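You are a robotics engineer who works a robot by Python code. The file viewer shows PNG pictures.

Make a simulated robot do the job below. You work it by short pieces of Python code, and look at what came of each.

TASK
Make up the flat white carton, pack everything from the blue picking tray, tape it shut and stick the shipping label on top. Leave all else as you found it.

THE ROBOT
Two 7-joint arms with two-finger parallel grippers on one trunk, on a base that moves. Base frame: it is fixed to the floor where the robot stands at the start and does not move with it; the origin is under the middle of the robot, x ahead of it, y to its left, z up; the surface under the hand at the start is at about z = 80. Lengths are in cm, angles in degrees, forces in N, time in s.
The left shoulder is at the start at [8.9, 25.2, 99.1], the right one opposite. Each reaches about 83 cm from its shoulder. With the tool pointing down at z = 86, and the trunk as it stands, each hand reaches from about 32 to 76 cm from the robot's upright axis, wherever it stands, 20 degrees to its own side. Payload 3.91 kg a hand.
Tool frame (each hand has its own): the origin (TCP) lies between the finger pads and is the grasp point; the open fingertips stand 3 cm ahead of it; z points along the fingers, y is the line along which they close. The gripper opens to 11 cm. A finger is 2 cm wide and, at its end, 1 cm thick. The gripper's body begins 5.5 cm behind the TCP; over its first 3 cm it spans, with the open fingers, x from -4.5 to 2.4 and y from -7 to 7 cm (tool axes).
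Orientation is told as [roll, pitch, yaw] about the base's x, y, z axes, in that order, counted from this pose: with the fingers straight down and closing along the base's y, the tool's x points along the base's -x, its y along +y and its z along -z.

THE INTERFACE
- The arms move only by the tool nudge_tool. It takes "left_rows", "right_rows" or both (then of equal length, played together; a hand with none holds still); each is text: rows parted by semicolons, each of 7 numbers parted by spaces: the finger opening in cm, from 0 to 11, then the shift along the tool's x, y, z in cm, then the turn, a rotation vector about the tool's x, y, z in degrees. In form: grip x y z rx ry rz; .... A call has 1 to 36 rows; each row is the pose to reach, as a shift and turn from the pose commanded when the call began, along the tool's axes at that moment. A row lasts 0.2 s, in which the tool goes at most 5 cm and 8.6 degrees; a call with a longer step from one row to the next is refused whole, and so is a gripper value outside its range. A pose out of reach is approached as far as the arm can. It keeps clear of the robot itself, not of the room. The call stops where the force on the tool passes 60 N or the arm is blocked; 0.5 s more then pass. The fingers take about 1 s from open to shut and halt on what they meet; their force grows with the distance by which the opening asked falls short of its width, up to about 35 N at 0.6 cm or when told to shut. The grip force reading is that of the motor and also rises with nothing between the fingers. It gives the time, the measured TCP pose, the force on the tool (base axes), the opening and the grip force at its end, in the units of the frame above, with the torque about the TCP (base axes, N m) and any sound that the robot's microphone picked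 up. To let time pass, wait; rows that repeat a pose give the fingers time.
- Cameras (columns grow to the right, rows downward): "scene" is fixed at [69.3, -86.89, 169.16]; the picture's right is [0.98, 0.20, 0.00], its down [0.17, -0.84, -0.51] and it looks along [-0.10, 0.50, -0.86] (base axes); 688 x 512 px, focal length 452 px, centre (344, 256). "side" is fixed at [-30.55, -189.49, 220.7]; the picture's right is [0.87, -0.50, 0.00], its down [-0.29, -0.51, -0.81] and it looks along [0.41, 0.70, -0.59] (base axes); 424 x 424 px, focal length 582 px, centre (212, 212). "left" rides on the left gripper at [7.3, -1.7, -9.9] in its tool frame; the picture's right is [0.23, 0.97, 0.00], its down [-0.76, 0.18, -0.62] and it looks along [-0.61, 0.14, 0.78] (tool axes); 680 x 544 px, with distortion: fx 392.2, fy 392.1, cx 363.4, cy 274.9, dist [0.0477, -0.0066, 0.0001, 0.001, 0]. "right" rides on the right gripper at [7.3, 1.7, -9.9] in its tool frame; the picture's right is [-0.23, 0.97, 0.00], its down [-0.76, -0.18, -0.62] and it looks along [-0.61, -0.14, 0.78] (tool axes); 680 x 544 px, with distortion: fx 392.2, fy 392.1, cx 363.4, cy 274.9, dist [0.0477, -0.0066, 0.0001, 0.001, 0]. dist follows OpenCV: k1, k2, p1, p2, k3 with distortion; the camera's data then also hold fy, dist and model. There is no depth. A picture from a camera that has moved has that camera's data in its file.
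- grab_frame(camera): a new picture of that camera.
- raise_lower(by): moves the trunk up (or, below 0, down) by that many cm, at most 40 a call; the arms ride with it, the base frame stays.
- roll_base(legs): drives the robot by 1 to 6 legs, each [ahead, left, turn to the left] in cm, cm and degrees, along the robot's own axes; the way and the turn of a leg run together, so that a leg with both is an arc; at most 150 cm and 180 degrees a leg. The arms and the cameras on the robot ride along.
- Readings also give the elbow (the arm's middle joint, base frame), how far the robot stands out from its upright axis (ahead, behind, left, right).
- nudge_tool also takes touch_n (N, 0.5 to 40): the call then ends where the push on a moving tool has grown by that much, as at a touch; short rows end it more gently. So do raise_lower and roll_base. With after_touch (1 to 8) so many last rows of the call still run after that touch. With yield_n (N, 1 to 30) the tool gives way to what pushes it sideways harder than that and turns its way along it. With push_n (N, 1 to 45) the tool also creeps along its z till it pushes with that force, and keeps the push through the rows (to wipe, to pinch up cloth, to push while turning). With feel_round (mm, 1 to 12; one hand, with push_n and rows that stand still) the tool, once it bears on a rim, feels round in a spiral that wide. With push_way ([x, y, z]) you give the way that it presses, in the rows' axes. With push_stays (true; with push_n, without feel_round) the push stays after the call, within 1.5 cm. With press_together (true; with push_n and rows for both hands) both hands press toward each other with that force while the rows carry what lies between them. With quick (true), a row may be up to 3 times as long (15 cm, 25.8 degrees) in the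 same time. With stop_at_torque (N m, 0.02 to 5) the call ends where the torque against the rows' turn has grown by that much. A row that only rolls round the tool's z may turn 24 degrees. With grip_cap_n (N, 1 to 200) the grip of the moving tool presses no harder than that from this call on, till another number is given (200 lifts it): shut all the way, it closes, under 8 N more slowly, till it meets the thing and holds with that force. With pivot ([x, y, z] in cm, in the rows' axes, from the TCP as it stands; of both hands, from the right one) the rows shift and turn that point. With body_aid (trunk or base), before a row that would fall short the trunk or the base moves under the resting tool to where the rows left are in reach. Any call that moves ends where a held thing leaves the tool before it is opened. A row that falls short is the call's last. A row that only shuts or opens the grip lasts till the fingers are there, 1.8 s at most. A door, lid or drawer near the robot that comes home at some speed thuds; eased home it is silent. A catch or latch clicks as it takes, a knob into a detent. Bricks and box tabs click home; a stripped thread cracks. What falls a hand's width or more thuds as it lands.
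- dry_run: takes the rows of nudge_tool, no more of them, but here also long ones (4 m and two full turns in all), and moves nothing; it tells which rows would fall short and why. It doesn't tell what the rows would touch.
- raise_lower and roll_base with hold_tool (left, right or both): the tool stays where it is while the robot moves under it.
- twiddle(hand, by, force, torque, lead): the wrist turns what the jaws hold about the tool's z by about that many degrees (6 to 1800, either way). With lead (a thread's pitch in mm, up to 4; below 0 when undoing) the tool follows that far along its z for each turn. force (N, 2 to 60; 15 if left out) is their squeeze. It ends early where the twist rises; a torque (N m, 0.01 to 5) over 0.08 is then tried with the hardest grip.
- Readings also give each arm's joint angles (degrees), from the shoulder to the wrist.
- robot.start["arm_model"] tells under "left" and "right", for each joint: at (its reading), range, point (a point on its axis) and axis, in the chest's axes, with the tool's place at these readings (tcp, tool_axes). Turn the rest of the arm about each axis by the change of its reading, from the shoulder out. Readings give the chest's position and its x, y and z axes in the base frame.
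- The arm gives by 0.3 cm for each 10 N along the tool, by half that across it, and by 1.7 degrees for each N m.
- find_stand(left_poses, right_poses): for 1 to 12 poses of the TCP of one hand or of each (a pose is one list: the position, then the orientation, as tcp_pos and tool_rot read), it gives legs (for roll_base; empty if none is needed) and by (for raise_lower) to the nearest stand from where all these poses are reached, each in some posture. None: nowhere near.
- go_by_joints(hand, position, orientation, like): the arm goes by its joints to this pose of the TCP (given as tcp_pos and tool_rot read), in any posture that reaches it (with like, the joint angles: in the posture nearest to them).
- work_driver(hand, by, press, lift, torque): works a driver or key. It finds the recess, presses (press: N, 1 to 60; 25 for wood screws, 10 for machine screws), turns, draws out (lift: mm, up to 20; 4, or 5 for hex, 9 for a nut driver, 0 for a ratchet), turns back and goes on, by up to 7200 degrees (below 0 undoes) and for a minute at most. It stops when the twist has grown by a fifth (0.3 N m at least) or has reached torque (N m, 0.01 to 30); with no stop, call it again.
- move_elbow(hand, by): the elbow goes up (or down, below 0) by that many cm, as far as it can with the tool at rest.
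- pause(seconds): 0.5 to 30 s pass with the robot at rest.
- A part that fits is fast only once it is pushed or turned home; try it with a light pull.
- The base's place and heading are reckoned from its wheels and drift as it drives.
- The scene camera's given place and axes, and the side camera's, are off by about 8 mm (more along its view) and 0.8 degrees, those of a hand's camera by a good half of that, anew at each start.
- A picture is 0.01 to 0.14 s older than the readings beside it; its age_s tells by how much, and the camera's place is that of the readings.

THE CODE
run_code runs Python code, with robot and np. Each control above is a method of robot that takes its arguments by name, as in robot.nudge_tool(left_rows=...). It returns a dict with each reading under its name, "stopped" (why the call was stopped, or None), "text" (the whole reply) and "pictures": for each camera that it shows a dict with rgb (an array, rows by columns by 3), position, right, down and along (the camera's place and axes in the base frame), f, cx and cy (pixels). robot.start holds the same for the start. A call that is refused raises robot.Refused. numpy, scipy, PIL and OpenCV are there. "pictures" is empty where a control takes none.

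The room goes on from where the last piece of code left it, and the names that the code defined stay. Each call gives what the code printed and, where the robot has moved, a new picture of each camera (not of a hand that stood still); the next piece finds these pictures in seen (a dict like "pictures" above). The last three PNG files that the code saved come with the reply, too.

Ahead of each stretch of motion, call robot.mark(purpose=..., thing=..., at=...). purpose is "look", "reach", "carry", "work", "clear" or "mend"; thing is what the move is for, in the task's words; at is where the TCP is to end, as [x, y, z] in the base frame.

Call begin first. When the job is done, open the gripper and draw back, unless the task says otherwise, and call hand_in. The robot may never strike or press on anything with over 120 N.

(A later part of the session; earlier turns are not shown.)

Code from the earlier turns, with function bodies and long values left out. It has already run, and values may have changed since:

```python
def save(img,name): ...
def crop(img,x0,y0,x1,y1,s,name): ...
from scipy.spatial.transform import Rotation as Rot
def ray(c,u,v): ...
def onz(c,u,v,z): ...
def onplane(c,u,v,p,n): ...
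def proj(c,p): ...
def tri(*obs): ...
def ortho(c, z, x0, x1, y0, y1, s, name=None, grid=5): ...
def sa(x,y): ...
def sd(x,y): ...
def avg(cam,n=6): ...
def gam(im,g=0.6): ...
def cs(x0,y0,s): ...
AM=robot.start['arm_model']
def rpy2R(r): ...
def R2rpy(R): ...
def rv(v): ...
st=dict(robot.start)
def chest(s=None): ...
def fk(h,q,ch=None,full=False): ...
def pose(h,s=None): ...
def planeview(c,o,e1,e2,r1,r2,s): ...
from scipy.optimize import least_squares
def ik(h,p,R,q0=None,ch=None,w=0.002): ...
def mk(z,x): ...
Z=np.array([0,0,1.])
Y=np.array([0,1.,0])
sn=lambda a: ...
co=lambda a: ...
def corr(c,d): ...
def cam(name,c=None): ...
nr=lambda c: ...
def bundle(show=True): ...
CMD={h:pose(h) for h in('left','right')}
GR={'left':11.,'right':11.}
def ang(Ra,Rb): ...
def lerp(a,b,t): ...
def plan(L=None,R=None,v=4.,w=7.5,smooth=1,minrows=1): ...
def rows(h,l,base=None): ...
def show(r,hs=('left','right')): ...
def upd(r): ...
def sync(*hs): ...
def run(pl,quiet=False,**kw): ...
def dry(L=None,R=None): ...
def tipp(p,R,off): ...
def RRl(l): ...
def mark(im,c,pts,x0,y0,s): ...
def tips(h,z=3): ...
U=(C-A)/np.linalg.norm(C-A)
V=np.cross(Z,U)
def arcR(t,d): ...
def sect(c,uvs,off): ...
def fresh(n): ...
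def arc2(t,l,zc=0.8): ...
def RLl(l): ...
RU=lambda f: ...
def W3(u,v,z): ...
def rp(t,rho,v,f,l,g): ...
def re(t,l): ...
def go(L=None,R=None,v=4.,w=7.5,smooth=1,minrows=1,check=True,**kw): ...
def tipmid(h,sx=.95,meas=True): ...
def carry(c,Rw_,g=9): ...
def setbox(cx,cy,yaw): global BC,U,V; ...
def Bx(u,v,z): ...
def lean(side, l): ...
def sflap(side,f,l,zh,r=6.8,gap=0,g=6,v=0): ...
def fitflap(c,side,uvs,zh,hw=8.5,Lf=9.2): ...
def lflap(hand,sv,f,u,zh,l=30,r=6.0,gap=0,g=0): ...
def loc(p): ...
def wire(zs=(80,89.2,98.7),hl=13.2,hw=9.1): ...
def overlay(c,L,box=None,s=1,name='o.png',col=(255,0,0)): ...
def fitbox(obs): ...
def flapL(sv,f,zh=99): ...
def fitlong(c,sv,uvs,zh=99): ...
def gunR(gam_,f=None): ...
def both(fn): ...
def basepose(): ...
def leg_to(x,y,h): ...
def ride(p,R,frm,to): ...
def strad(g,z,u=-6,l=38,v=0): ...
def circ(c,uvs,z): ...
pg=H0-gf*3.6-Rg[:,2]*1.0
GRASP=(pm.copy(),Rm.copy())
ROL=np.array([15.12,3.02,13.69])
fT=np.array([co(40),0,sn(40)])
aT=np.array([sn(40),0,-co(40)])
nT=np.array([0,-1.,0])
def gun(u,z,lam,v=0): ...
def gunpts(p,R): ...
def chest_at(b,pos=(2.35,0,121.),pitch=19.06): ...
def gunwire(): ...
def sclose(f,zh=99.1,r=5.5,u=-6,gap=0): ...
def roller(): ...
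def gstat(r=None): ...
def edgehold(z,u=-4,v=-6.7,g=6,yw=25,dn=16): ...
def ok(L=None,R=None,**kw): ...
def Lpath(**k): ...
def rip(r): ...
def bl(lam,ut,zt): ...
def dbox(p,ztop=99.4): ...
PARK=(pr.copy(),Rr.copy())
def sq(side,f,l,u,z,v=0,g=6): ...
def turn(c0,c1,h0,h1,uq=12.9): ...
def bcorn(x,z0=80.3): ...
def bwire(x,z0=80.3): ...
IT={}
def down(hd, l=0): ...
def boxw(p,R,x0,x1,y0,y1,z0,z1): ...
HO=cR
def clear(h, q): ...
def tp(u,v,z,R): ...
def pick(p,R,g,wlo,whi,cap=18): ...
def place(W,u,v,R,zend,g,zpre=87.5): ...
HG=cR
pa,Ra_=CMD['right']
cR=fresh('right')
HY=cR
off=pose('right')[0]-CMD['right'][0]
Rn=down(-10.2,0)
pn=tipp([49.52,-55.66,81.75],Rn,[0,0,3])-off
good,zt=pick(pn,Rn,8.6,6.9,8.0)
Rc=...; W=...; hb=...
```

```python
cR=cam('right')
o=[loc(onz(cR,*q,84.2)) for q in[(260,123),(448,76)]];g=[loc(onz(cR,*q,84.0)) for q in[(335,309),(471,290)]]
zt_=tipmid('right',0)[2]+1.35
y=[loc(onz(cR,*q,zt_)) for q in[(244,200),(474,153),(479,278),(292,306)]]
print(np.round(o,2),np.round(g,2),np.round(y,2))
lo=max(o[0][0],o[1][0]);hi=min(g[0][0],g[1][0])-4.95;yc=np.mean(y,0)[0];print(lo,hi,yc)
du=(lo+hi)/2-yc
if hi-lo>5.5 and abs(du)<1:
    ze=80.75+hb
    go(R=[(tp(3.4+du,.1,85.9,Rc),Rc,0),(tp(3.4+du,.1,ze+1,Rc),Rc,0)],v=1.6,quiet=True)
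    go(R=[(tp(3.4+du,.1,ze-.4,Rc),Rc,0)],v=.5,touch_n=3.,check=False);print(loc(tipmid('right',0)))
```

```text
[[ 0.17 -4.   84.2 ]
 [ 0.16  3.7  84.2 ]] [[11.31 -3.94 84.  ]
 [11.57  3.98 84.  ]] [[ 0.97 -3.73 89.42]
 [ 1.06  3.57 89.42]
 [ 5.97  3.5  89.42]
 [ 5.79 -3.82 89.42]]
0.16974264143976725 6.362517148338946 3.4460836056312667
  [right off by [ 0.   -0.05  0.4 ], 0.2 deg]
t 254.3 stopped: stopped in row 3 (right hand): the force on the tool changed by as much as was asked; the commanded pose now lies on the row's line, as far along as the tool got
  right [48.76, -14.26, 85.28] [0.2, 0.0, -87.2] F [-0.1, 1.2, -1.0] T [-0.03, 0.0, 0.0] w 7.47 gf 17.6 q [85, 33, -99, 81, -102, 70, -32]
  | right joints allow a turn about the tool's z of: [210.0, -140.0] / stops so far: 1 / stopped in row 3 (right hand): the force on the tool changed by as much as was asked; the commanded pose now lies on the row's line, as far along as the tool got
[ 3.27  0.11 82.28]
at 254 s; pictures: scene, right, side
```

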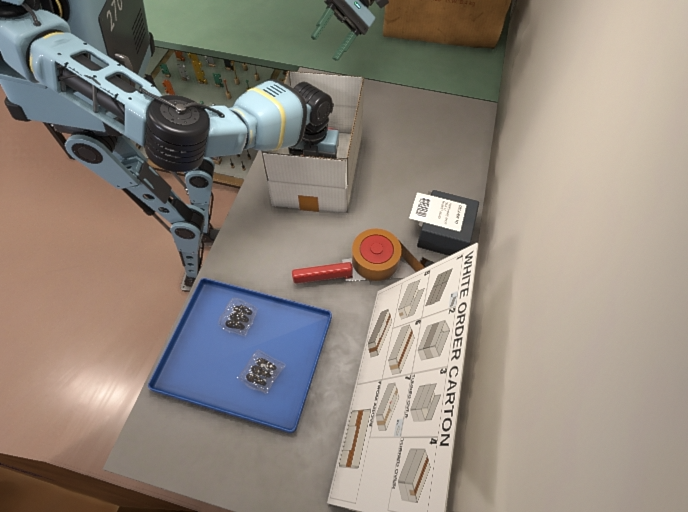

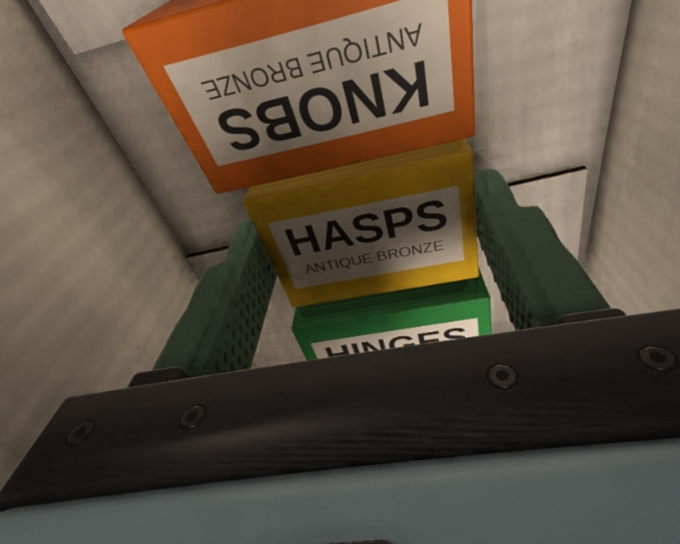

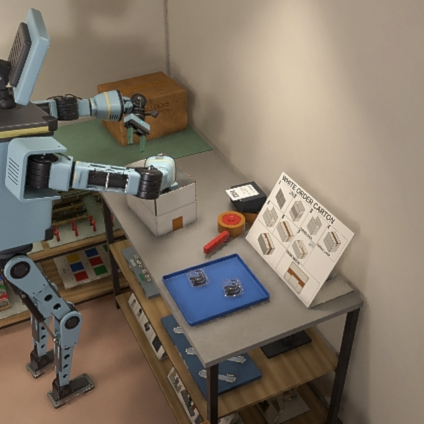

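```python
pa,Ra_=CMD['right']
robot.mark(purpose='clear',thing='yellow box',at=(pa+Z*20).round(1).tolist())
r=run({'right':[(pa,Rc,8.8)]},quiet=True)
Rn=down(-17,-14);pn=tipp([49.6,-65.0,81.2],Rn,[0,0,3])
W=[(pa+Z*6,Rc,8.8),(tp(4.5,0,101.5,Rc),Rc,8.8),(np.array([49,-33,104.5]),down(60,-4),9.),(np.array([48.9,-58,96.]),down(-8,-13),9.2),(pn+Z*6,Rn,9.2),(pn+Z*2,Rn,9.2),(pn,Rn,9.2)]
print(ok(R=W))
robot.mark(purpose='reach',thing='bag of hooks in the blue tray',at=pn.round(1).tolist())
r=go(R=W[:-2],smooth=2)
cR=fresh('right');HB=cR;overlay(cR,bwire([49.6,-65,-17,6.6,6.6,1.6]),None,1.5,'a.png',(255,255,255));print(st['right_elbow'])
```

```text
every row is in reach
  [right off by [ 0.32  0.07 -0.1 ], 0.3 deg]
t 259.7 stopped: None
  right [49.23, -64.72, 90.01] [0.0, 13.7, 163.0] F [-0.6, 0.3, 0.4] T [0.02, 0.02, -0.02] w 9.16 gf 0.0 q [79, 76, -91, 60, -86, 54, 11]
  | right joints allow a turn about the tool's z of: [160.0, -180.0] / stops so far: 1
[17.25, -56.78, 119.9]
at 260 s; pictures: scene, right, side, a.png
```

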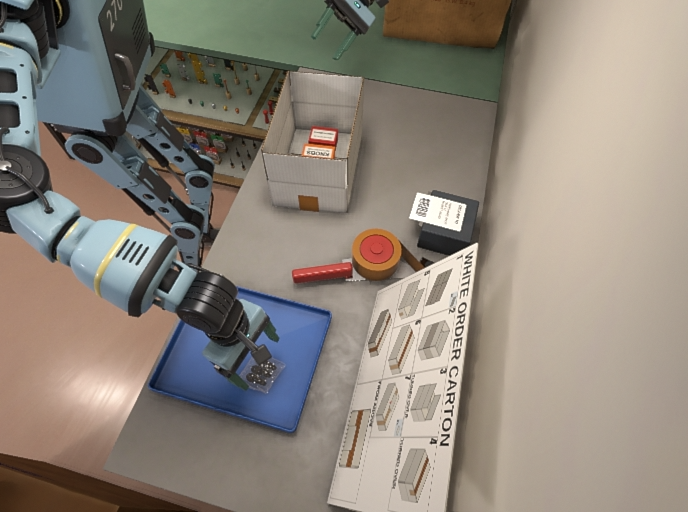

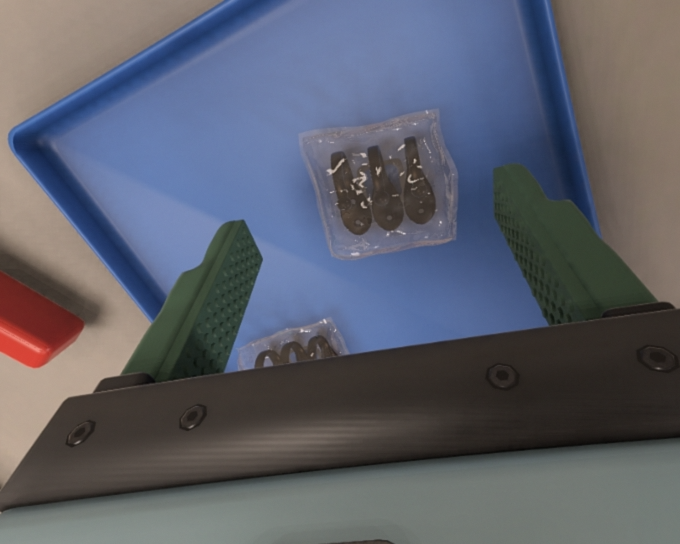

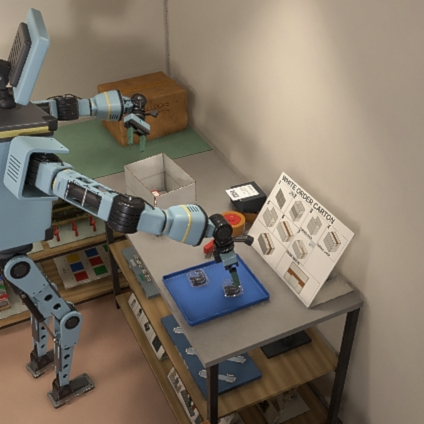

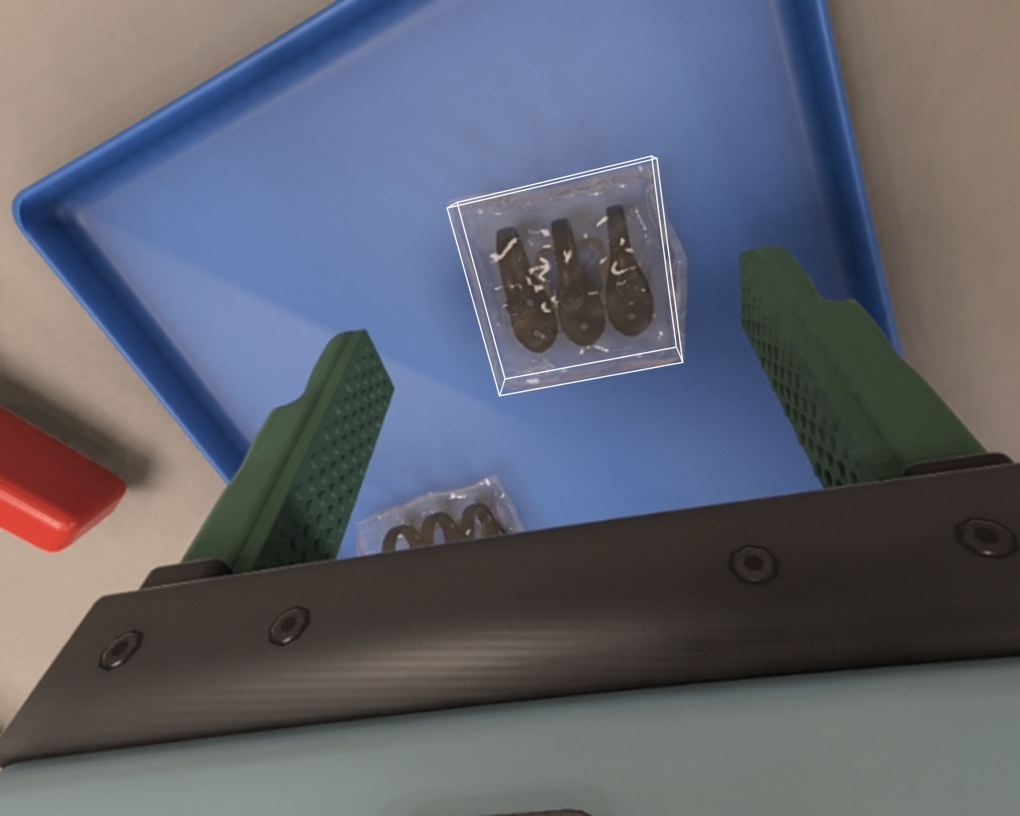

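```python
off=pose('right')[0]-CMD['right'][0]
pn=tipp([49.55,-65.05,81.2],Rn,[0,0,3])-off
good,zt=pick(pn,Rn,9.2,3.5,7.5,cap=15);print(good,zt)
if good:
    Rc=down(92.8,-14);hb=zt-80.3
    robot.mark(purpose='carry',thing='bag of hooks into the carton',at=tp(-3.2,0,85,Rc).round(1).tolist())
    W=[(pn+Z*5,Rn,0),(np.array([49,-51,99.]),down(15,-14),0),(np.array([48.7,-31,105.]),down(65,-14),0),(tp(2,0,102.3,Rc),Rc,0),(tp(-3,0,99,Rc),Rc,0)]
    print(ok(R=W+[(tp(-3.2,0,85,Rc),Rc,0)]))
    print(place(W,-3.2,0,Rc,84.15+hb,8,zpre=89))
```

```text
t 262.4 stopped: None
  right [48.72, -64.84, 84.06] [0.1, 13.7, 163.1] F [-0.3, 0.6, -1.5] T [-0.01, 0.01, 0.02] w 6.75 gf 13.2 q [75, 71, -96, 53, -79, 46, 7]
  | right joints allow a turn about the tool's z of: [160.0, -180.0] / stops so far: 1
True 81.14535707926773
every row is in reach
({'arm': 4.5, 'u': 3.0, 'v': 3.3}, array([ 32., -38., 115.])) [32.44, -38.52, 116.3] [0.8, 0.4, -0.7]
  [right off by [ 0.03 -0.01  0.81], 0.3 deg]
t 269.0 stopped: stopped in row 3 (right hand): the force on the tool changed by as much as was asked; the commanded pose now lies on the row's line, as far along as the tool got
  right [48.41, -8.54, 88.32] [-0.1, 14.2, -87.4] F [0.4, 0.0, 0.8] T [0.01, -0.01, -0.02] w 6.75 gf 13.1 q [84, 33, -92, 83, -96, 64, -34]
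  | right joints allow a turn about the tool's z of: [210.0, -130.0] / stops so far: 1 / stopped in row 3 (right hand): the force on the tool changed by as much as was asked; the commanded pose now lies on the row's line, as far along as the tool got
[-3.2   0.03 85.41] ({'arm': 4.7, 'u': 3.0, 'v': 3.2}, array([ 32., -38., 115.]))
True
at 269 s; pictures: scene, right, side
```

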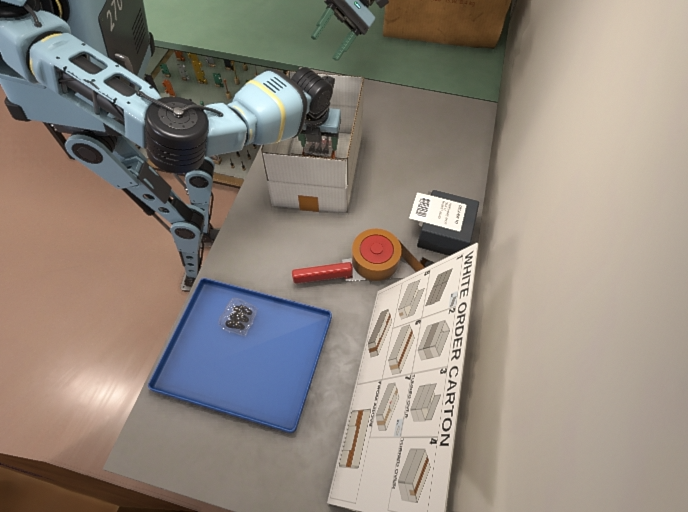

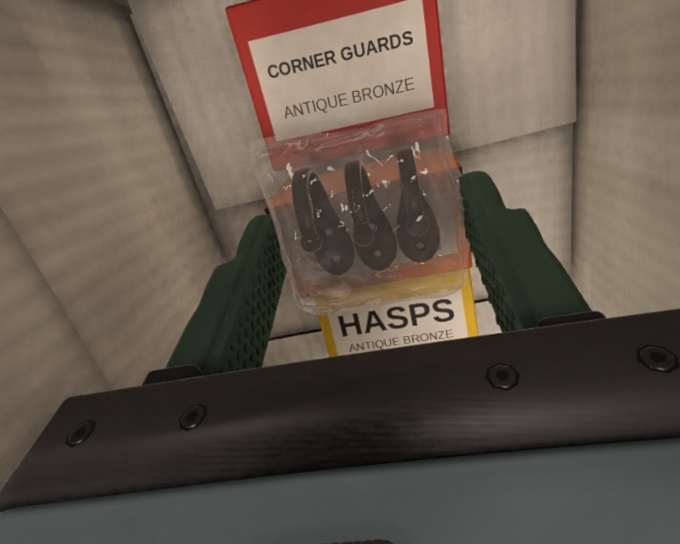

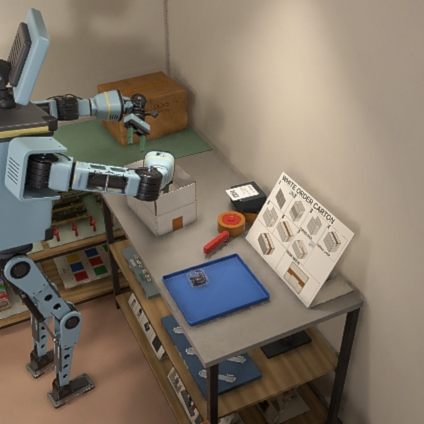

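```python
pa,Ra_=CMD['right']
robot.mark(purpose='clear',thing='bag of hooks',at=(pa+Z*16).round(1).tolist())
r=run({'right':[(pa,Rc,8.4)]},quiet=True)
Rn=down(-8,-4);pn=tipp([41.75,-54.85,81.2],Rn,[0,0,3])
W=[(pa+Z*6,Rc,8.4),(tp(-1,0,101.5,Rc),Rc,8.4),(np.array([46.5,-29,104.7]),down(55,-9),8.4),(np.array([42.3,-50,96.]),down(0,-4),8.4),(pn+Z*6,Rn,8.4),(pn+Z*2,Rn,8.4),(pn,Rn,8.4)]
print(ok(R=W))
robot.mark(purpose='reach',thing='last bag of hooks in the blue tray',at=pn.round(1).tolist())
r=go(R=W[:-2],smooth=2)
cR=fresh('right');overlay(cR,bwire([41.75,-54.85,-8,6.4,6.6,1.6]),None,1.5,'a.png',(255,255,255));print(st['right_elbow'])
```

```text
every row is in reach
t 274.0 stopped: None
  right [41.62, -54.87, 90.45] [0.2, 4.0, 172.6] F [0.1, 0.5, 0.5] T [0.02, 0.01, -0.02] w 8.46 gf 0.1 q [79, 85, -91, 90, -94, 62, 23]
  | right joints allow a turn about the tool's z of: [140.0, -190.0] / stops so far: 1
[12.3, -58.99, 121.91]
at 274 s; pictures: scene, right, side, a.png
```

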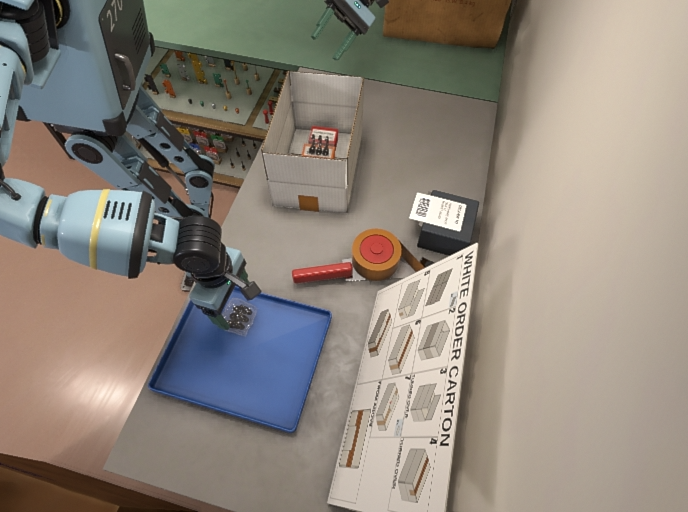

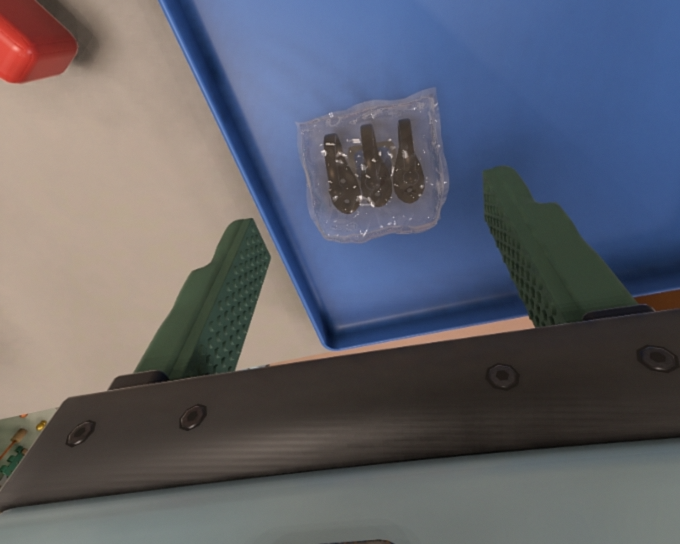

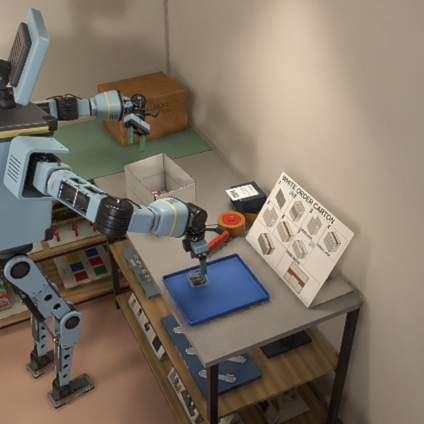

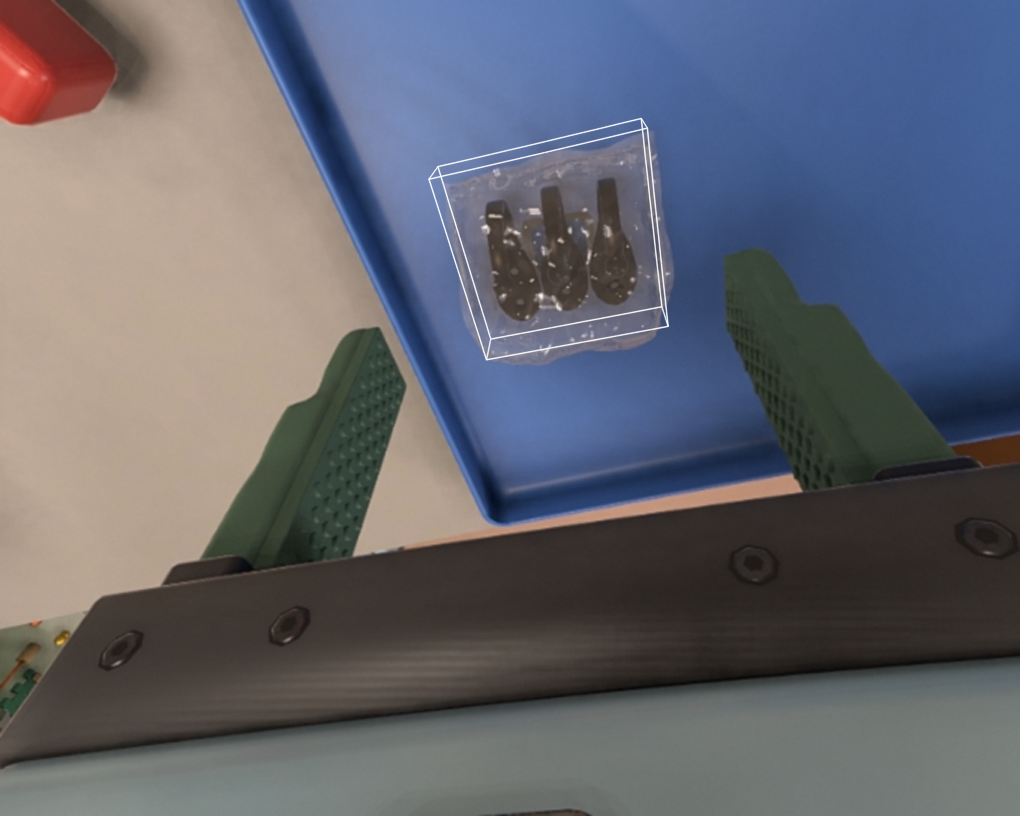

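```python
off=pose('right')[0]-CMD['right'][0]
pn=tipp([41.5,-55.0,81.2],Rn,[0,0,3])-off
good,zt=pick(pn,Rn,8.4,5,7.5,cap=15);print(good,zt)
if good:
    Rc=down(92.8,-4);hb=zt-80.3
    robot.mark(purpose='carry',thing='last bag of hooks into the carton',at=tp(4,0,85,Rc).round(1).tolist())
    W=[(pn+Z*5,Rn,0),(np.array([44,-45,99.]),down(20,-4),0),(np.array([47.5,-30,105.]),down(70,-4),0),(tp(6.5,0,102.3,Rc),Rc,0),(tp(4,0,99,Rc),Rc,0)]
    print(ok(R=W+[(tp(4,0,85,Rc),Rc,0)]))
    print(place(W,4.0,0,Rc,84.0+hb,8,zpre=89.5))
```

```text
t 276.4 stopped: None
  right [41.18, -54.88, 84.06] [0.2, 4.1, 172.5] F [-0.4, -1.2, -0.1] T [0.02, -0.01, 0.02] w 6.82 gf 12.9 q [78, 81, -100, 84, -93, 52, 23]
  | right joints allow a turn about the tool's z of: [140.0, -190.0] / stops so far: 1
True 81.06769588145892
every row is in reach
  [right off by [0.15 0.27 0.12], 0.4 deg]
({'arm': 4.2, 'u': 3.6, 'v': 3.3}, array([ 31., -40., 115.])) [31.7, -41.07, 117.46] [-0.1, 0.7, 0.1]
t 283.2 stopped: stopped in row 3 (right hand): the force on the tool changed by as much as was asked; the commanded pose now lies on the row's line, as far along as the tool got
  right [48.72, -15.05, 87.51] [0.1, 3.6, -87.2] F [-0.1, 0.2, -1.2] T [-0.02, -0.01, -0.02] w 6.78 gf 13.4 q [85, 37, -95, 84, -100, 71, -34]
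  | right joints allow a turn about the tool's z of: [210.0, -130.0] / stops so far: 1 / stopped in row 3 (right hand): the force on the tool changed by as much as was asked; the commanded pose now lies on the row's line, as far along as the tool got
[ 3.87  0.03 84.52] ({'arm': 4.2, 'u': 3.8, 'v': 3.2}, array([ 31., -40., 116.]))
True
at 283 s; pictures: scene, right, side
```

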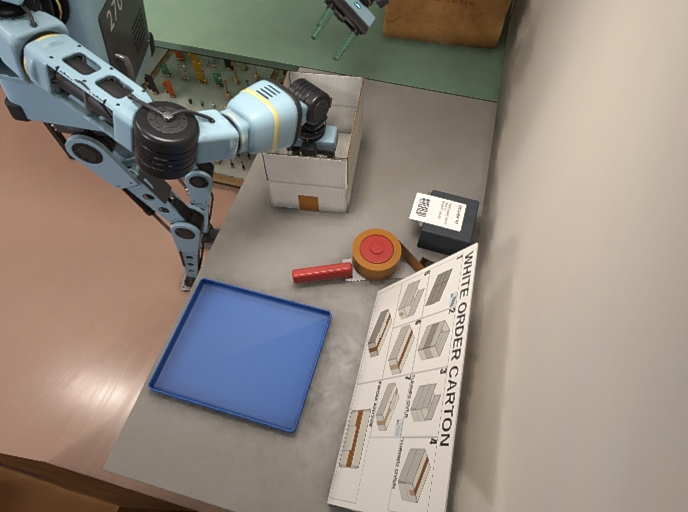

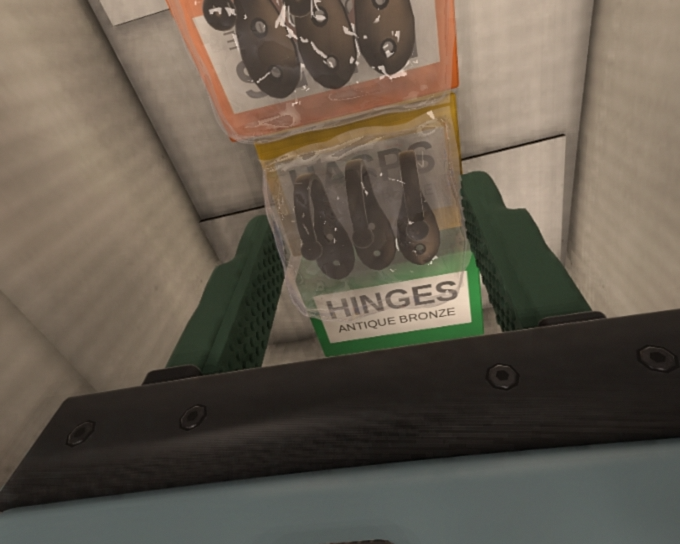

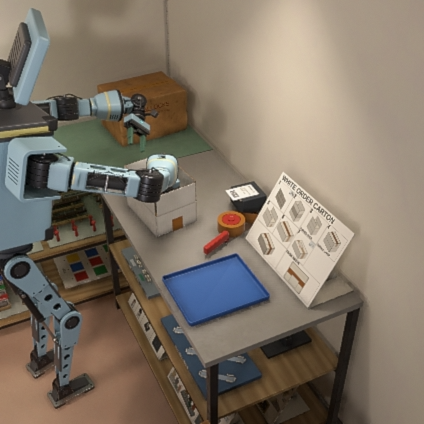

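```python
ZS,ZL,TOP=89.95,90.35,90.7
Rh=down(2.8,0)
def hold(f,r=7.55,gap=0,v=-3.,g=11):
    e=U*sn(f)+Z*co(f);n=-U*co(f)+Z*sn(f)
    c=Bx(-13.05,v,ZS)+e*r+n*(.2+gap)
    return (tipp(c,Rh,Rh.T@(-U*g/2)+np.array([0,0,3])),Rh,g)
def chain(h,L,q=None,ch=None):
    q=st[h+'_joint angles'] if q is None else q
    for nm,(p,R,g) in L:
        q,e=ik(h,p,R,q0=q,ch=ch);print(' ',h,nm,q.round().astype(int).tolist(),round(e,2),fk(h,q,ch,full=True)[2][3].round())
    return q
q=chain('left',[('h0',hold(0,gap=1)),('h90',hold(90)),('near0',strad(7,97.3,v=-5.7)),('strad',strad(7,TOP)),('edge',edgehold(TOP-1.05,u=-2.5,v=-6.7,g=2.4,yw=52,dn=20)),('edge2',edgehold(TOP-1.05,u=-9.5,v=-6.7,g=2.4,yw=50,dn=24))])
q=chain('right',[('s0',sflap(1,0,40,ZS,7.3,1,0,2.5)),('s90',sflap(1,93,40,ZS,6,0,0,2.5)),('l0',lflap(1,1,0,6.5,ZL,42,7.2)),('l90',lflap(1,1,90,6.5,ZL,42,6.3)),('park',(PARK[0],PARK[1],0)),
 ('g0',gun(14.6,TOP-5,-15)),('g1',gun(13,TOP+1,-15)),('g2',gun(3,TOP+1,12)),('g3',gun(-11.5,TOP+1,43)),('g4',gun(-14.5,TOP-3.5,46)),('cut',bl(28,-13,TOP-2.35))])
print(PARK,GRASP,pg,ROL,fT,nT,aT)
```

```text
left h0 [96, -5, -90, 63, -96, 88, 61] 0.0 [ 26.  22. 121.]
  left h90 [87, -22, -90, 40, -103, 82, 56] 1.01 [ 24.  12. 117.]
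  left near0 [79, 12, -74, 83, -94, 65, -34] 0.0 [ 23.  32. 112.]
  left strad [76, 3, -73, 59, -91, 63, -52] 0.0 [ 23.  27. 110.]
  left edge [25, 2, -41, 98, -146, 39, -24] 0.0 [ 3. 23. 92.]
  left edge2 [24, 9, -37, 105, -143, 46, -22] 0.0 [ 2. 27. 92.]
  right s0 [78, 60, -72, 79, -63, 71, -74] 0.0 [ 24. -51. 117.]
  right s90 [73, 51, -75, 79, -68, 60, -70] 0.0 [ 26. -48. 114.]
  right l0 [84, 40, -73, 59, -64, 72, -74] 0.0 [ 31. -42. 117.]
  right l90 [73, 50, -75, 79, -66, 60, -70] 0.0 [ 26. -47. 114.]
  right park [56, 60, -68, 71, -105, 25, 0] 0.0 [ 20. -52. 111.]
  right g0 [67, 85, -69, 124, -141, 43, -105] 0.0 [ 13. -59. 122.]
  right g1 [74, 84, -64, 127, -131, 52, -110] 0.0 [ 13. -59. 122.]
  right g2 [92, 40, -79, 124, -145, 103, -106] 0.0 [ 32. -41. 120.]
  right g3 [96, -15, -95, 69, -150, 114, -120] 0.0 [ 31. -11. 121.]
  right g4 [86, -22, -93, 55, -163, 109, -126] 1.02 [ 27.  -7. 116.]
  right cut [85, -7, -84, 80, -163, 112, -115] 0.0 [ 31. -15. 115.]
(array([ 58.86, -41.08,  83.58]), array([[ 0.72,  0.34,  0.61],
       [ 0.26, -0.94,  0.22],
       [ 0.65,  0.  , -0.76]])) (array([76.7 , -3.15, 83.66]), array([[-0.07,  1.  , -0.06],
       [ 0.76,  0.1 ,  0.64],
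       [ 0.64,  0.  , -0.77]])) [77.05 -3.22 83.62] [15.12  3.02 13.69] [0.77 0.   0.64] [ 0. -1.  0.] [ 0.64  0.   -0.77]
at 283 s; pictures: none, as the robot has not moved
```

```python
def chz(zc,b=None):
    b=basepose() if b is None else b
    # measured: chest z 109.6 -> 5.6 ahead, bow 30.7 ; 124.65 -> 0.05 ahead, bow 12
    a=np.interp(zc,[100,109.6,124.65],[8.5,5.6,.05]);bow=np.interp(zc,[100,109.6,124.65],[42,30.7,12])
    Q=rv(Z*b[2]);return Q@np.array([a,0,0])+[b[0],b[1],zc],Q@rv(Y*bow)
def marg(h,L,ch,q=None):
    rg=np.array(AM[h]['range']);q=np.array(st[h+'_joint angles'] if q is None else q);out=[]
    for nm,(p,R,g) in L:
        mid=rg.mean(1);half=(rg[:,1]-rg[:,0])/2
        def f(x):
            pp,RR=fk(h,x,ch);m=np.minimum(x-rg[:,0],rg[:,1]-x)
            return np.r_[pp-p,Rot.from_matrix(RR@R.T).as_rotvec()*30,.0005*(x-q),.004*np.maximum(0,25-m)]
        s=least_squares(f,np.clip(q,rg[:,0]+1.1,rg[:,1]-1.1),bounds=(rg[:,0]+1,rg[:,1]-1));q=s.x
        m=np.minimum(q-rg[:,0],rg[:,1]-q);out.append('%s:%d(q%d)%s'%(nm,m.min(),m.argmin()+1,'!' if np.linalg.norm(s.fun[:6])>.15 else ''))
    return ' '.join(out)
for zc,cc,top in [(121,(50.3,-18,3.6),99.4),(124.6,(48.5,-11,2.8),90.7),(118,(48.5,-11,2.8),90.7),(112,(48.5,-11,2.8),90.7),(124.6,(48.5,-16,2.8),90.7),(118,(48.5,-16,2.8),90.7),(112,(48.5,-16,2.8),90.7),(112,(50,-18,2.8),90.7)]:
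    setbox(*cc);ch=chz(zc);print(zc,cc,top)
    print('   L',marg('left',[('h90',hold(90)),('strad',strad(7,top)),('edge',edgehold(top-1.05,u=-2.5,v=-6.7,g=2.4,yw=52,dn=20)),('edge2',edgehold(top-1.05,u=-9.5,v=-6.7,g=2.4,yw=50,dn=24))],ch))
    print('   R',marg('right',[('park',(PARK[0],PARK[1],0)),('g0',gun(14.6,top-5,-15)),('g1',gun(13,top+1,-15)),('g2',gun(3,top+1,12)),('g3',gun(-11.5,top+1,43)),('g4',gun(-14.5,top-3.5,46)),('cut',bl(28,-13,top-2.35))],ch))
setbox(48.5,-11,2.8)
```

```text
121 (50.3, -18, 3.6) 99.4
   L h90:1(q2)! strad:18(q2) edge:2(q5) edge2:7(q5)
   R park:56(q5) g0:25(q4) g1:26(q4) g2:19(q4) g3:15(q2) g4:7(q2) cut:24(q2)
124.6 (48.5, -11, 2.8) 90.7
   L h90:1(q2)! strad:26(q2) edge:18(q5) edge2:20(q5)
   R park:61(q5) g0:19(q4) g1:16(q4) g2:19(q4) g3:3(q2) g4:1(q2)! cut:13(q2)
118 (48.5, -11, 2.8) 90.7
   L h90:2(q2) strad:30(q2) edge:10(q5) edge2:15(q5)
   R park:55(q5) g0:12(q4) g1:12(q4) g2:16(q4) g3:3(q2) g4:1(q2)! cut:12(q2)
112 (48.5, -11, 2.8) 90.7
   L h90:5(q2) strad:33(q2) edge:6(q5) edge2:13(q5)
   R park:46(q4) g0:10(q4) g1:12(q4) g2:16(q4) g3:5(q2) g4:1(q6)! cut:13(q2)
124.6 (48.5, -16, 2.8) 90.7
   L h90:1(q2)! strad:19(q2) edge:10(q5) edge2:13(q5)
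   R park:61(q5) g0:22(q4) g1:19(q4) g2:15(q4) g3:10(q2) g4:3(q2) cut:19(q2)
118 (48.5, -16, 2.8) 90.7
   L h90:1(q2)! strad:24(q2) edge:3(q5) edge2:7(q5)
   R park:55(q5) g0:17(q4) g1:16(q4) g2:12(q4) g3:10(q2) g4:3(q2) cut:19(q2)
112 (48.5, -16, 2.8) 90.7
   L h90:1(q2)! strad:26(q2) edge:1(q5)! edge2:5(q5)
   R park:46(q4) g0:14(q4) g1:16(q4) g2:12(q4) g3:12(q6) g4:4(q2) cut:18(q6)
112 (50, -18, 2.8) 90.7
   L h90:1(q2)! strad:22(q2) edge:1(q5)! edge2:5(q5)
   R park:46(q4) g0:19(q4) g1:20(q4) g2:13(q4) g3:13(q6) g4:7(q2) cut:19(q1)
at 283 s; pictures: none, as the robot has not moved
```

```python
def holdR(f,r=7.55,gap=0,v=-3.,g=11):
    e=-U*sn(f)+Z*co(f);n=U*co(f)+Z*sn(f)
    c=Bx(13.05,v,ZS)+e*r+n*(.2+gap)
    return (tipp(c,Rh,Rh.T@(U*g/2)+np.array([0,0,3])),Rh,g)
def nearR(f,r=7.,gap=0,u=5,g=0,l=0):
    R=down(np.degrees(np.arctan2(V[1],V[0])),l);e=V*sn(f)+Z*co(f);n=-V*co(f)+Z*sn(f)
    return (tipp(Bx(u,-8.95,ZL)+e*r+n*(.2+gap),R,[.95,0,3]),R,g)
print(st['stands out'],basepose())
top=TOP
for zc,b in [(124.6,(-4.5,-3,10.1)),(124.6,(-4.5,-3,18)),(124.6,(-2,-3,18)),(124.6,(-2,-3,22)),(124.6,(-3,2,12)),(124.6,(-2,0,17))]:
    ch=chz(zc,np.array(b));print(zc,b)
    print('   L',marg('left',[('s0',sflap(-1,0,40,ZS,7.3,1,0,2.5)),('s90',sflap(-1,93,40,ZS,6,0,0,2.5)),('l0',lflap(-1,1,0,-6.5,ZL,42,7.2)),('l90',lflap(-1,1,90,-6.5,ZL,42,6.3)),('strad',strad(7,top)),('edge',edgehold(top-1.05,u=-2.5,v=-6.7,g=2.4,yw=52,dn=20)),('edge2',edgehold(top-1.05,u=-9.5,v=-6.7,g=2.4,yw=50,dn=24))],ch))
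    print('   R',marg('right',[('h0',holdR(0)),('h90',holdR(90)),('n0',nearR(0)),('n90',nearR(90)),('park',(PARK[0],PARK[1],0)),('g0',gun(14.6,top-5,-15)),('g1',gun(13,top+1,-15)),('g2',gun(3,top+1,12)),('g3',gun(-11.5,top+1,43)),('g4',gun(-14.5,top-3.5,46)),('cut',bl(28,-13,top-2.35))],ch))
```

```text
[69.7, 28.0, 31.4, 49.9] [-4.5  -2.99 10.1 ]
124.6 (-4.5, -3, 10.1)
   L s0:38(q2) s90:25(q2) l0:7(q2)! l90:24(q2) strad:27(q2) edge:30(q3) edge2:27(q3)
   R h0:27(q6) h90:33(q6) n0:27(q4) n90:34(q6) park:53(q3) g0:19(q4) g1:16(q4) g2:19(q4) g3:3(q2) g4:1(q2)! cut:13(q2)
124.6 (-4.5, -3, 18)
   L s0:24(q2) s90:8(q2) l0:1(q2)! l90:6(q2) strad:13(q2) edge:29(q2) edge2:28(q3)
   R h0:28(q6) h90:34(q6) n0:19(q4) n90:35(q6) park:41(q3) g0:13(q4) g1:10(q4) g2:12(q4) g3:10(q2) g4:3(q2) cut:18(q2)
124.6 (-2, -3, 18)
   L s0:29(q2) s90:17(q2) l0:1(q2)! l90:15(q2) strad:19(q2) edge:19(q5) edge2:22(q5)
   R h0:28(q4) h90:34(q6) n0:14(q4) n90:32(q4) park:34(q5) g0:8(q4) g1:5(q4) g2:8(q4) g3:9(q2) g4:2(q2) cut:16(q2)
124.6 (-2, -3, 22)
   L s0:23(q2) s90:8(q2) l0:1(q2)! l90:7(q2) strad:12(q2) edge:21(q5) edge2:24(q5)
   R h0:24(q4) h90:31(q4) n0:10(q4) n90:28(q4) park:24(q5) g0:6(q4) g1:3(q4) g2:4(q4) g3:12(q2) g4:6(q2) cut:20(q6)
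124.6 (-3, 2, 12)
   L s0:31(q2) s90:18(q2) l0:1(q2)! l90:16(q2) strad:19(q2) edge:10(q5) edge2:12(q5)
   R h0:28(q6) h90:34(q6) n0:19(q4) n90:35(q6) park:67(q3) g0:18(q4) g1:15(q4) g2:10(q4) g3:11(q2) g4:4(q2) cut:19(q2)
124.6 (-2, 0, 17)
   L s0:28(q2) s90:14(q2) l0:1(q2)! l90:13(q2) strad:16(q2) edge:14(q5) edge2:17(q5)
   R h0:28(q4) h90:34(q4) n0:13(q4) n90:32(q4) park:41(q3) g0:12(q4) g1:8(q4) g2:6(q4) g3:12(q2) g4:5(q2) cut:19(q2)
at 283 s; pictures: none, as the robot has not moved
```

```python
pa,Ra_=CMD['right']
robot.mark(purpose='clear',thing='last bag of hooks',at=(pa+Z*16).round(1).tolist())
r=run({'right':[(pa,Rc,8.4)]},quiet=True)
sync('left')
h0=holdR(0,gap=1.0,v=3);s0=sflap(-1,0,40,ZS,7.3,1.0,0,-2.5)
Lc=(CMD['left'][0],CMD['left'][1],GR['left'])
s0h=(s0[0]-U*2+Z*1.5,s0[1],0)
Rw=[(pa+Z*7,Rc,8.4),(tp(4.5,0,101.3,Rc),down(88,-4),9),(h0[0]+Z*4.3,down(8,0),11),(h0[0]+Z*2.3,Rh,11),h0]
Lw=[lerp(Lc,s0h,.1),lerp(Lc,s0h,.3),lerp(Lc,s0h,.95),lerp(s0h,s0,.5),s0]
fl=[20,40,60,78,92,93,93];fr=[0,12,30,50,68,82,92]
Lb=[sflap(-1,f,40,ZS,np.interp(f,[0,93],[7.3,6.2]),0,0,-2.5) for f in fl];Rb=[holdR(f,v=3,gap=.3 if f==0 else 0) for f in fr]
print(ok(L=Lw+Lb,R=Rw+Rb))
robot.mark(purpose='reach',thing='short top flaps of the carton',at=h0[0].round(1).tolist())
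r=go(L=Lw,R=Rw,smooth=2)
```

```text
every row is in reach
t 287.7 stopped: None
  left [45.23, 5.58, 99.45] [-0.3, 40.2, 92.7] F [0.3, -0.2, 0.3] T [0.0, 0.0, 0.02] w 0.01 gf 27.0 q [81, 23, -76, 81, -81, 63, -48]
  right [52.09, -19.45, 100.67] [-0.2, -0.1, -177.1] F [0.3, -0.2, 0.8] T [-0.02, 0.0, -0.03] w 10.98 gf 0.0 q [96, 42, -89, 85, -94, 87, 51]
  | left joints allow a turn about the tool's z of: [120.0, -270.0] / right joints allow a turn about the tool's z of: [120.0, -220.0] / stops so far: 1
at 288 s; pictures: scene, right, left, side
```

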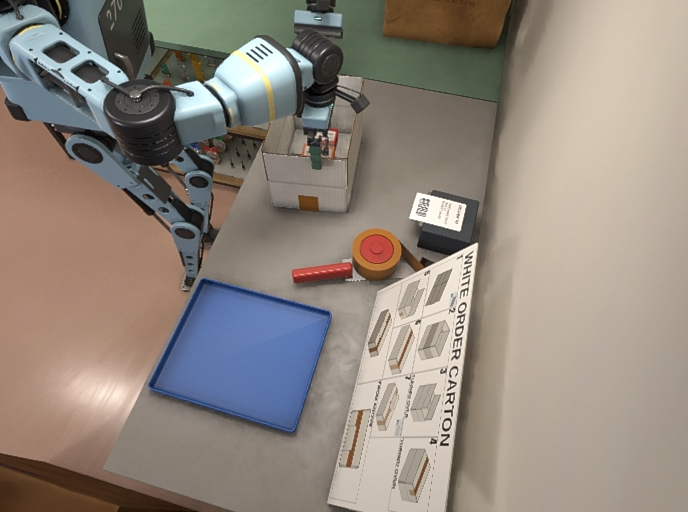

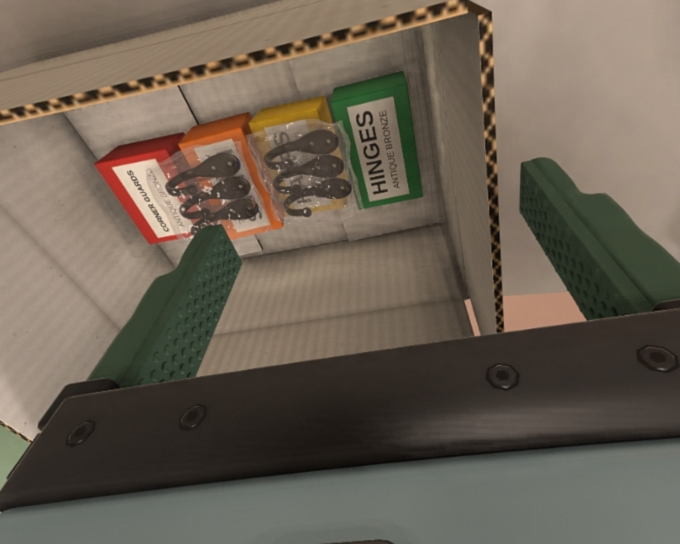

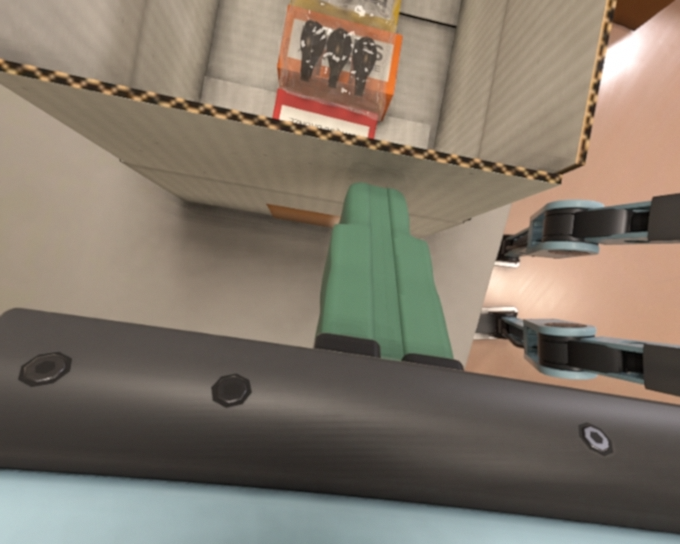

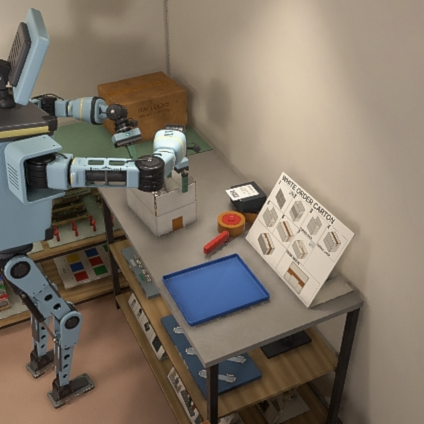

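```python
cR=cam('right');cL=cam('left');HP=cR
def flapw(fL=0,fR=0,fN=0,fF=0):
    L=[]
    for s,f in((-1,fL),(1,fR)):
        a=[Bx(s*13.05,v,ZS) for v in(-8.6,8.6)];e=(-s*U*sn(f)+Z*co(f))*9.2
        L+=[(a[0],a[1]),(a[0],a[0]+e),(a[1],a[1]+e),(a[0]+e,a[1]+e)]
    for s,f in((-1,fN),(1,fF)):
        a=[Bx(u,s*8.95,ZL) for u in(-12.9,12.9)];e=(-s*V*sn(f)+Z*co(f))*9.0
        L+=[(a[0],a[1]),(a[0],a[0]+e),(a[1],a[1]+e),(a[0]+e,a[1]+e)]
    return L
overlay(cR,flapw(),None,1.5,'a.png');overlay(cL,flapw(),None,1.5,'b.png')
```

```text
at 288 s; pictures: a.png, b.png
```

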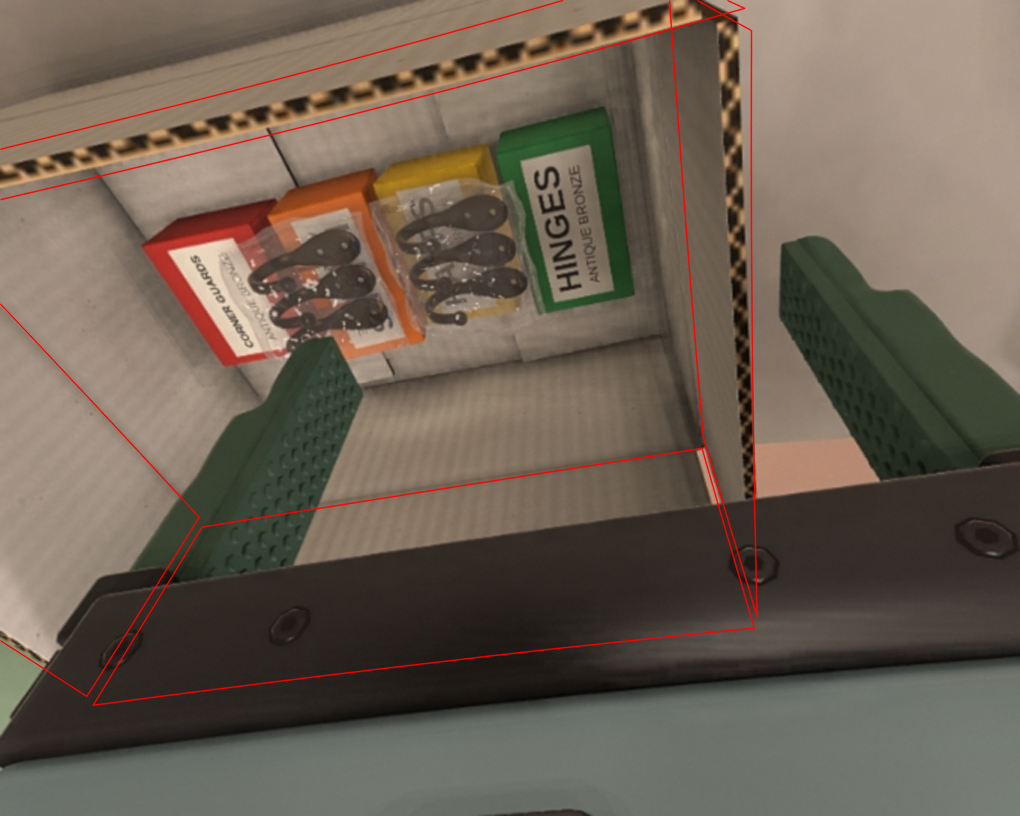

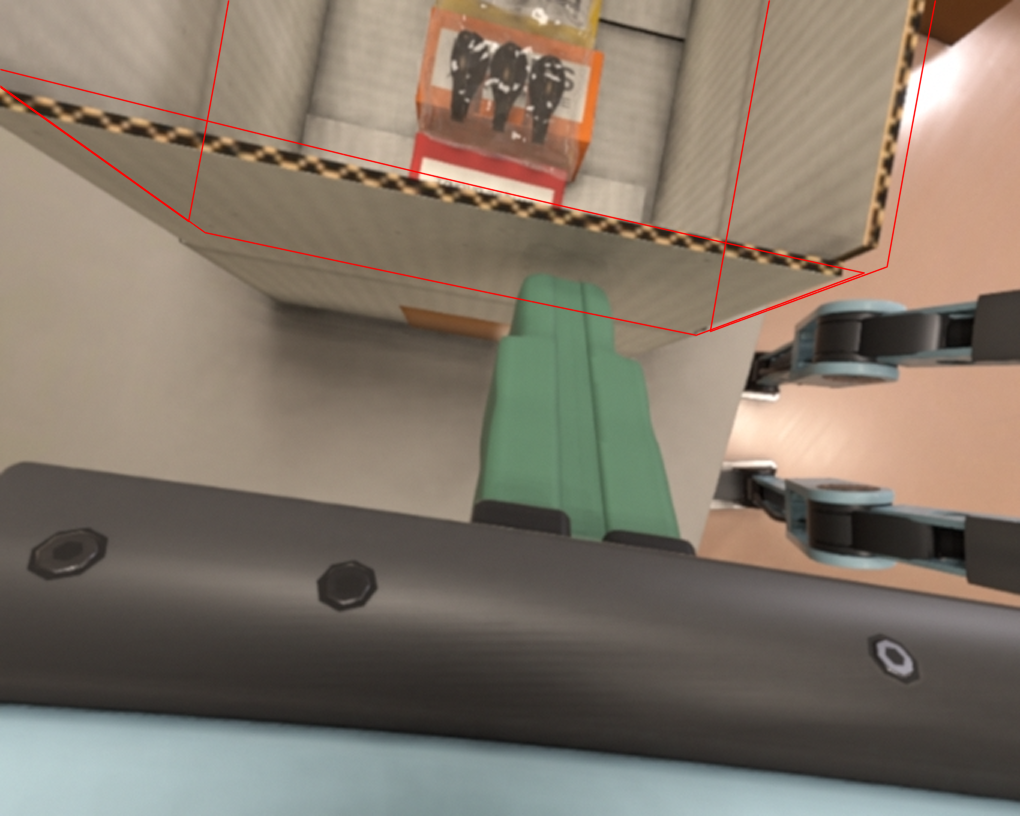

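```python
robot.mark(purpose='work',thing='fold the short top flaps of the carton',at=Rb[-1][0].round(1).tolist())
r=go(L=Lb,R=Rb,v=1.5,smooth=1)
cR=fresh('right');cL=fresh('left')
overlay(cR,flapw(92,92),None,1.5,'a.png');overlay(cL,flapw(92,92),None,1.5,'b.png')
```

```text
[right off by [ 0.02 -0.1   0.39], 0.2 deg]
t 290.6 stopped: None
  left [45.55, -2.56, 93.01] [-0.1, 40.4, 92.7] F [0.4, -2.6, 3.1] T [-0.11, -0.01, -0.01] w 0.01 gf 27.1 q [77, 11, -80, 70, -86, 57, -49]
  right [51.52, -10.95, 93.28] [0.1, -0.2, -177.2] F [-0.5, -2.0, 2.9] T [-0.2, 0.0, -0.05] w 10.99 gf 0.4 q [91, 28, -93, 77, -98, 80, 56]
  | left joints allow a turn about the tool's z of: [120.0, -220.0] / right joints allow a turn about the tool's z of: [120.0, -220.0] / stops so far: 1
at 291 s; pictures: scene, right, left, side, a.png, b.png
```

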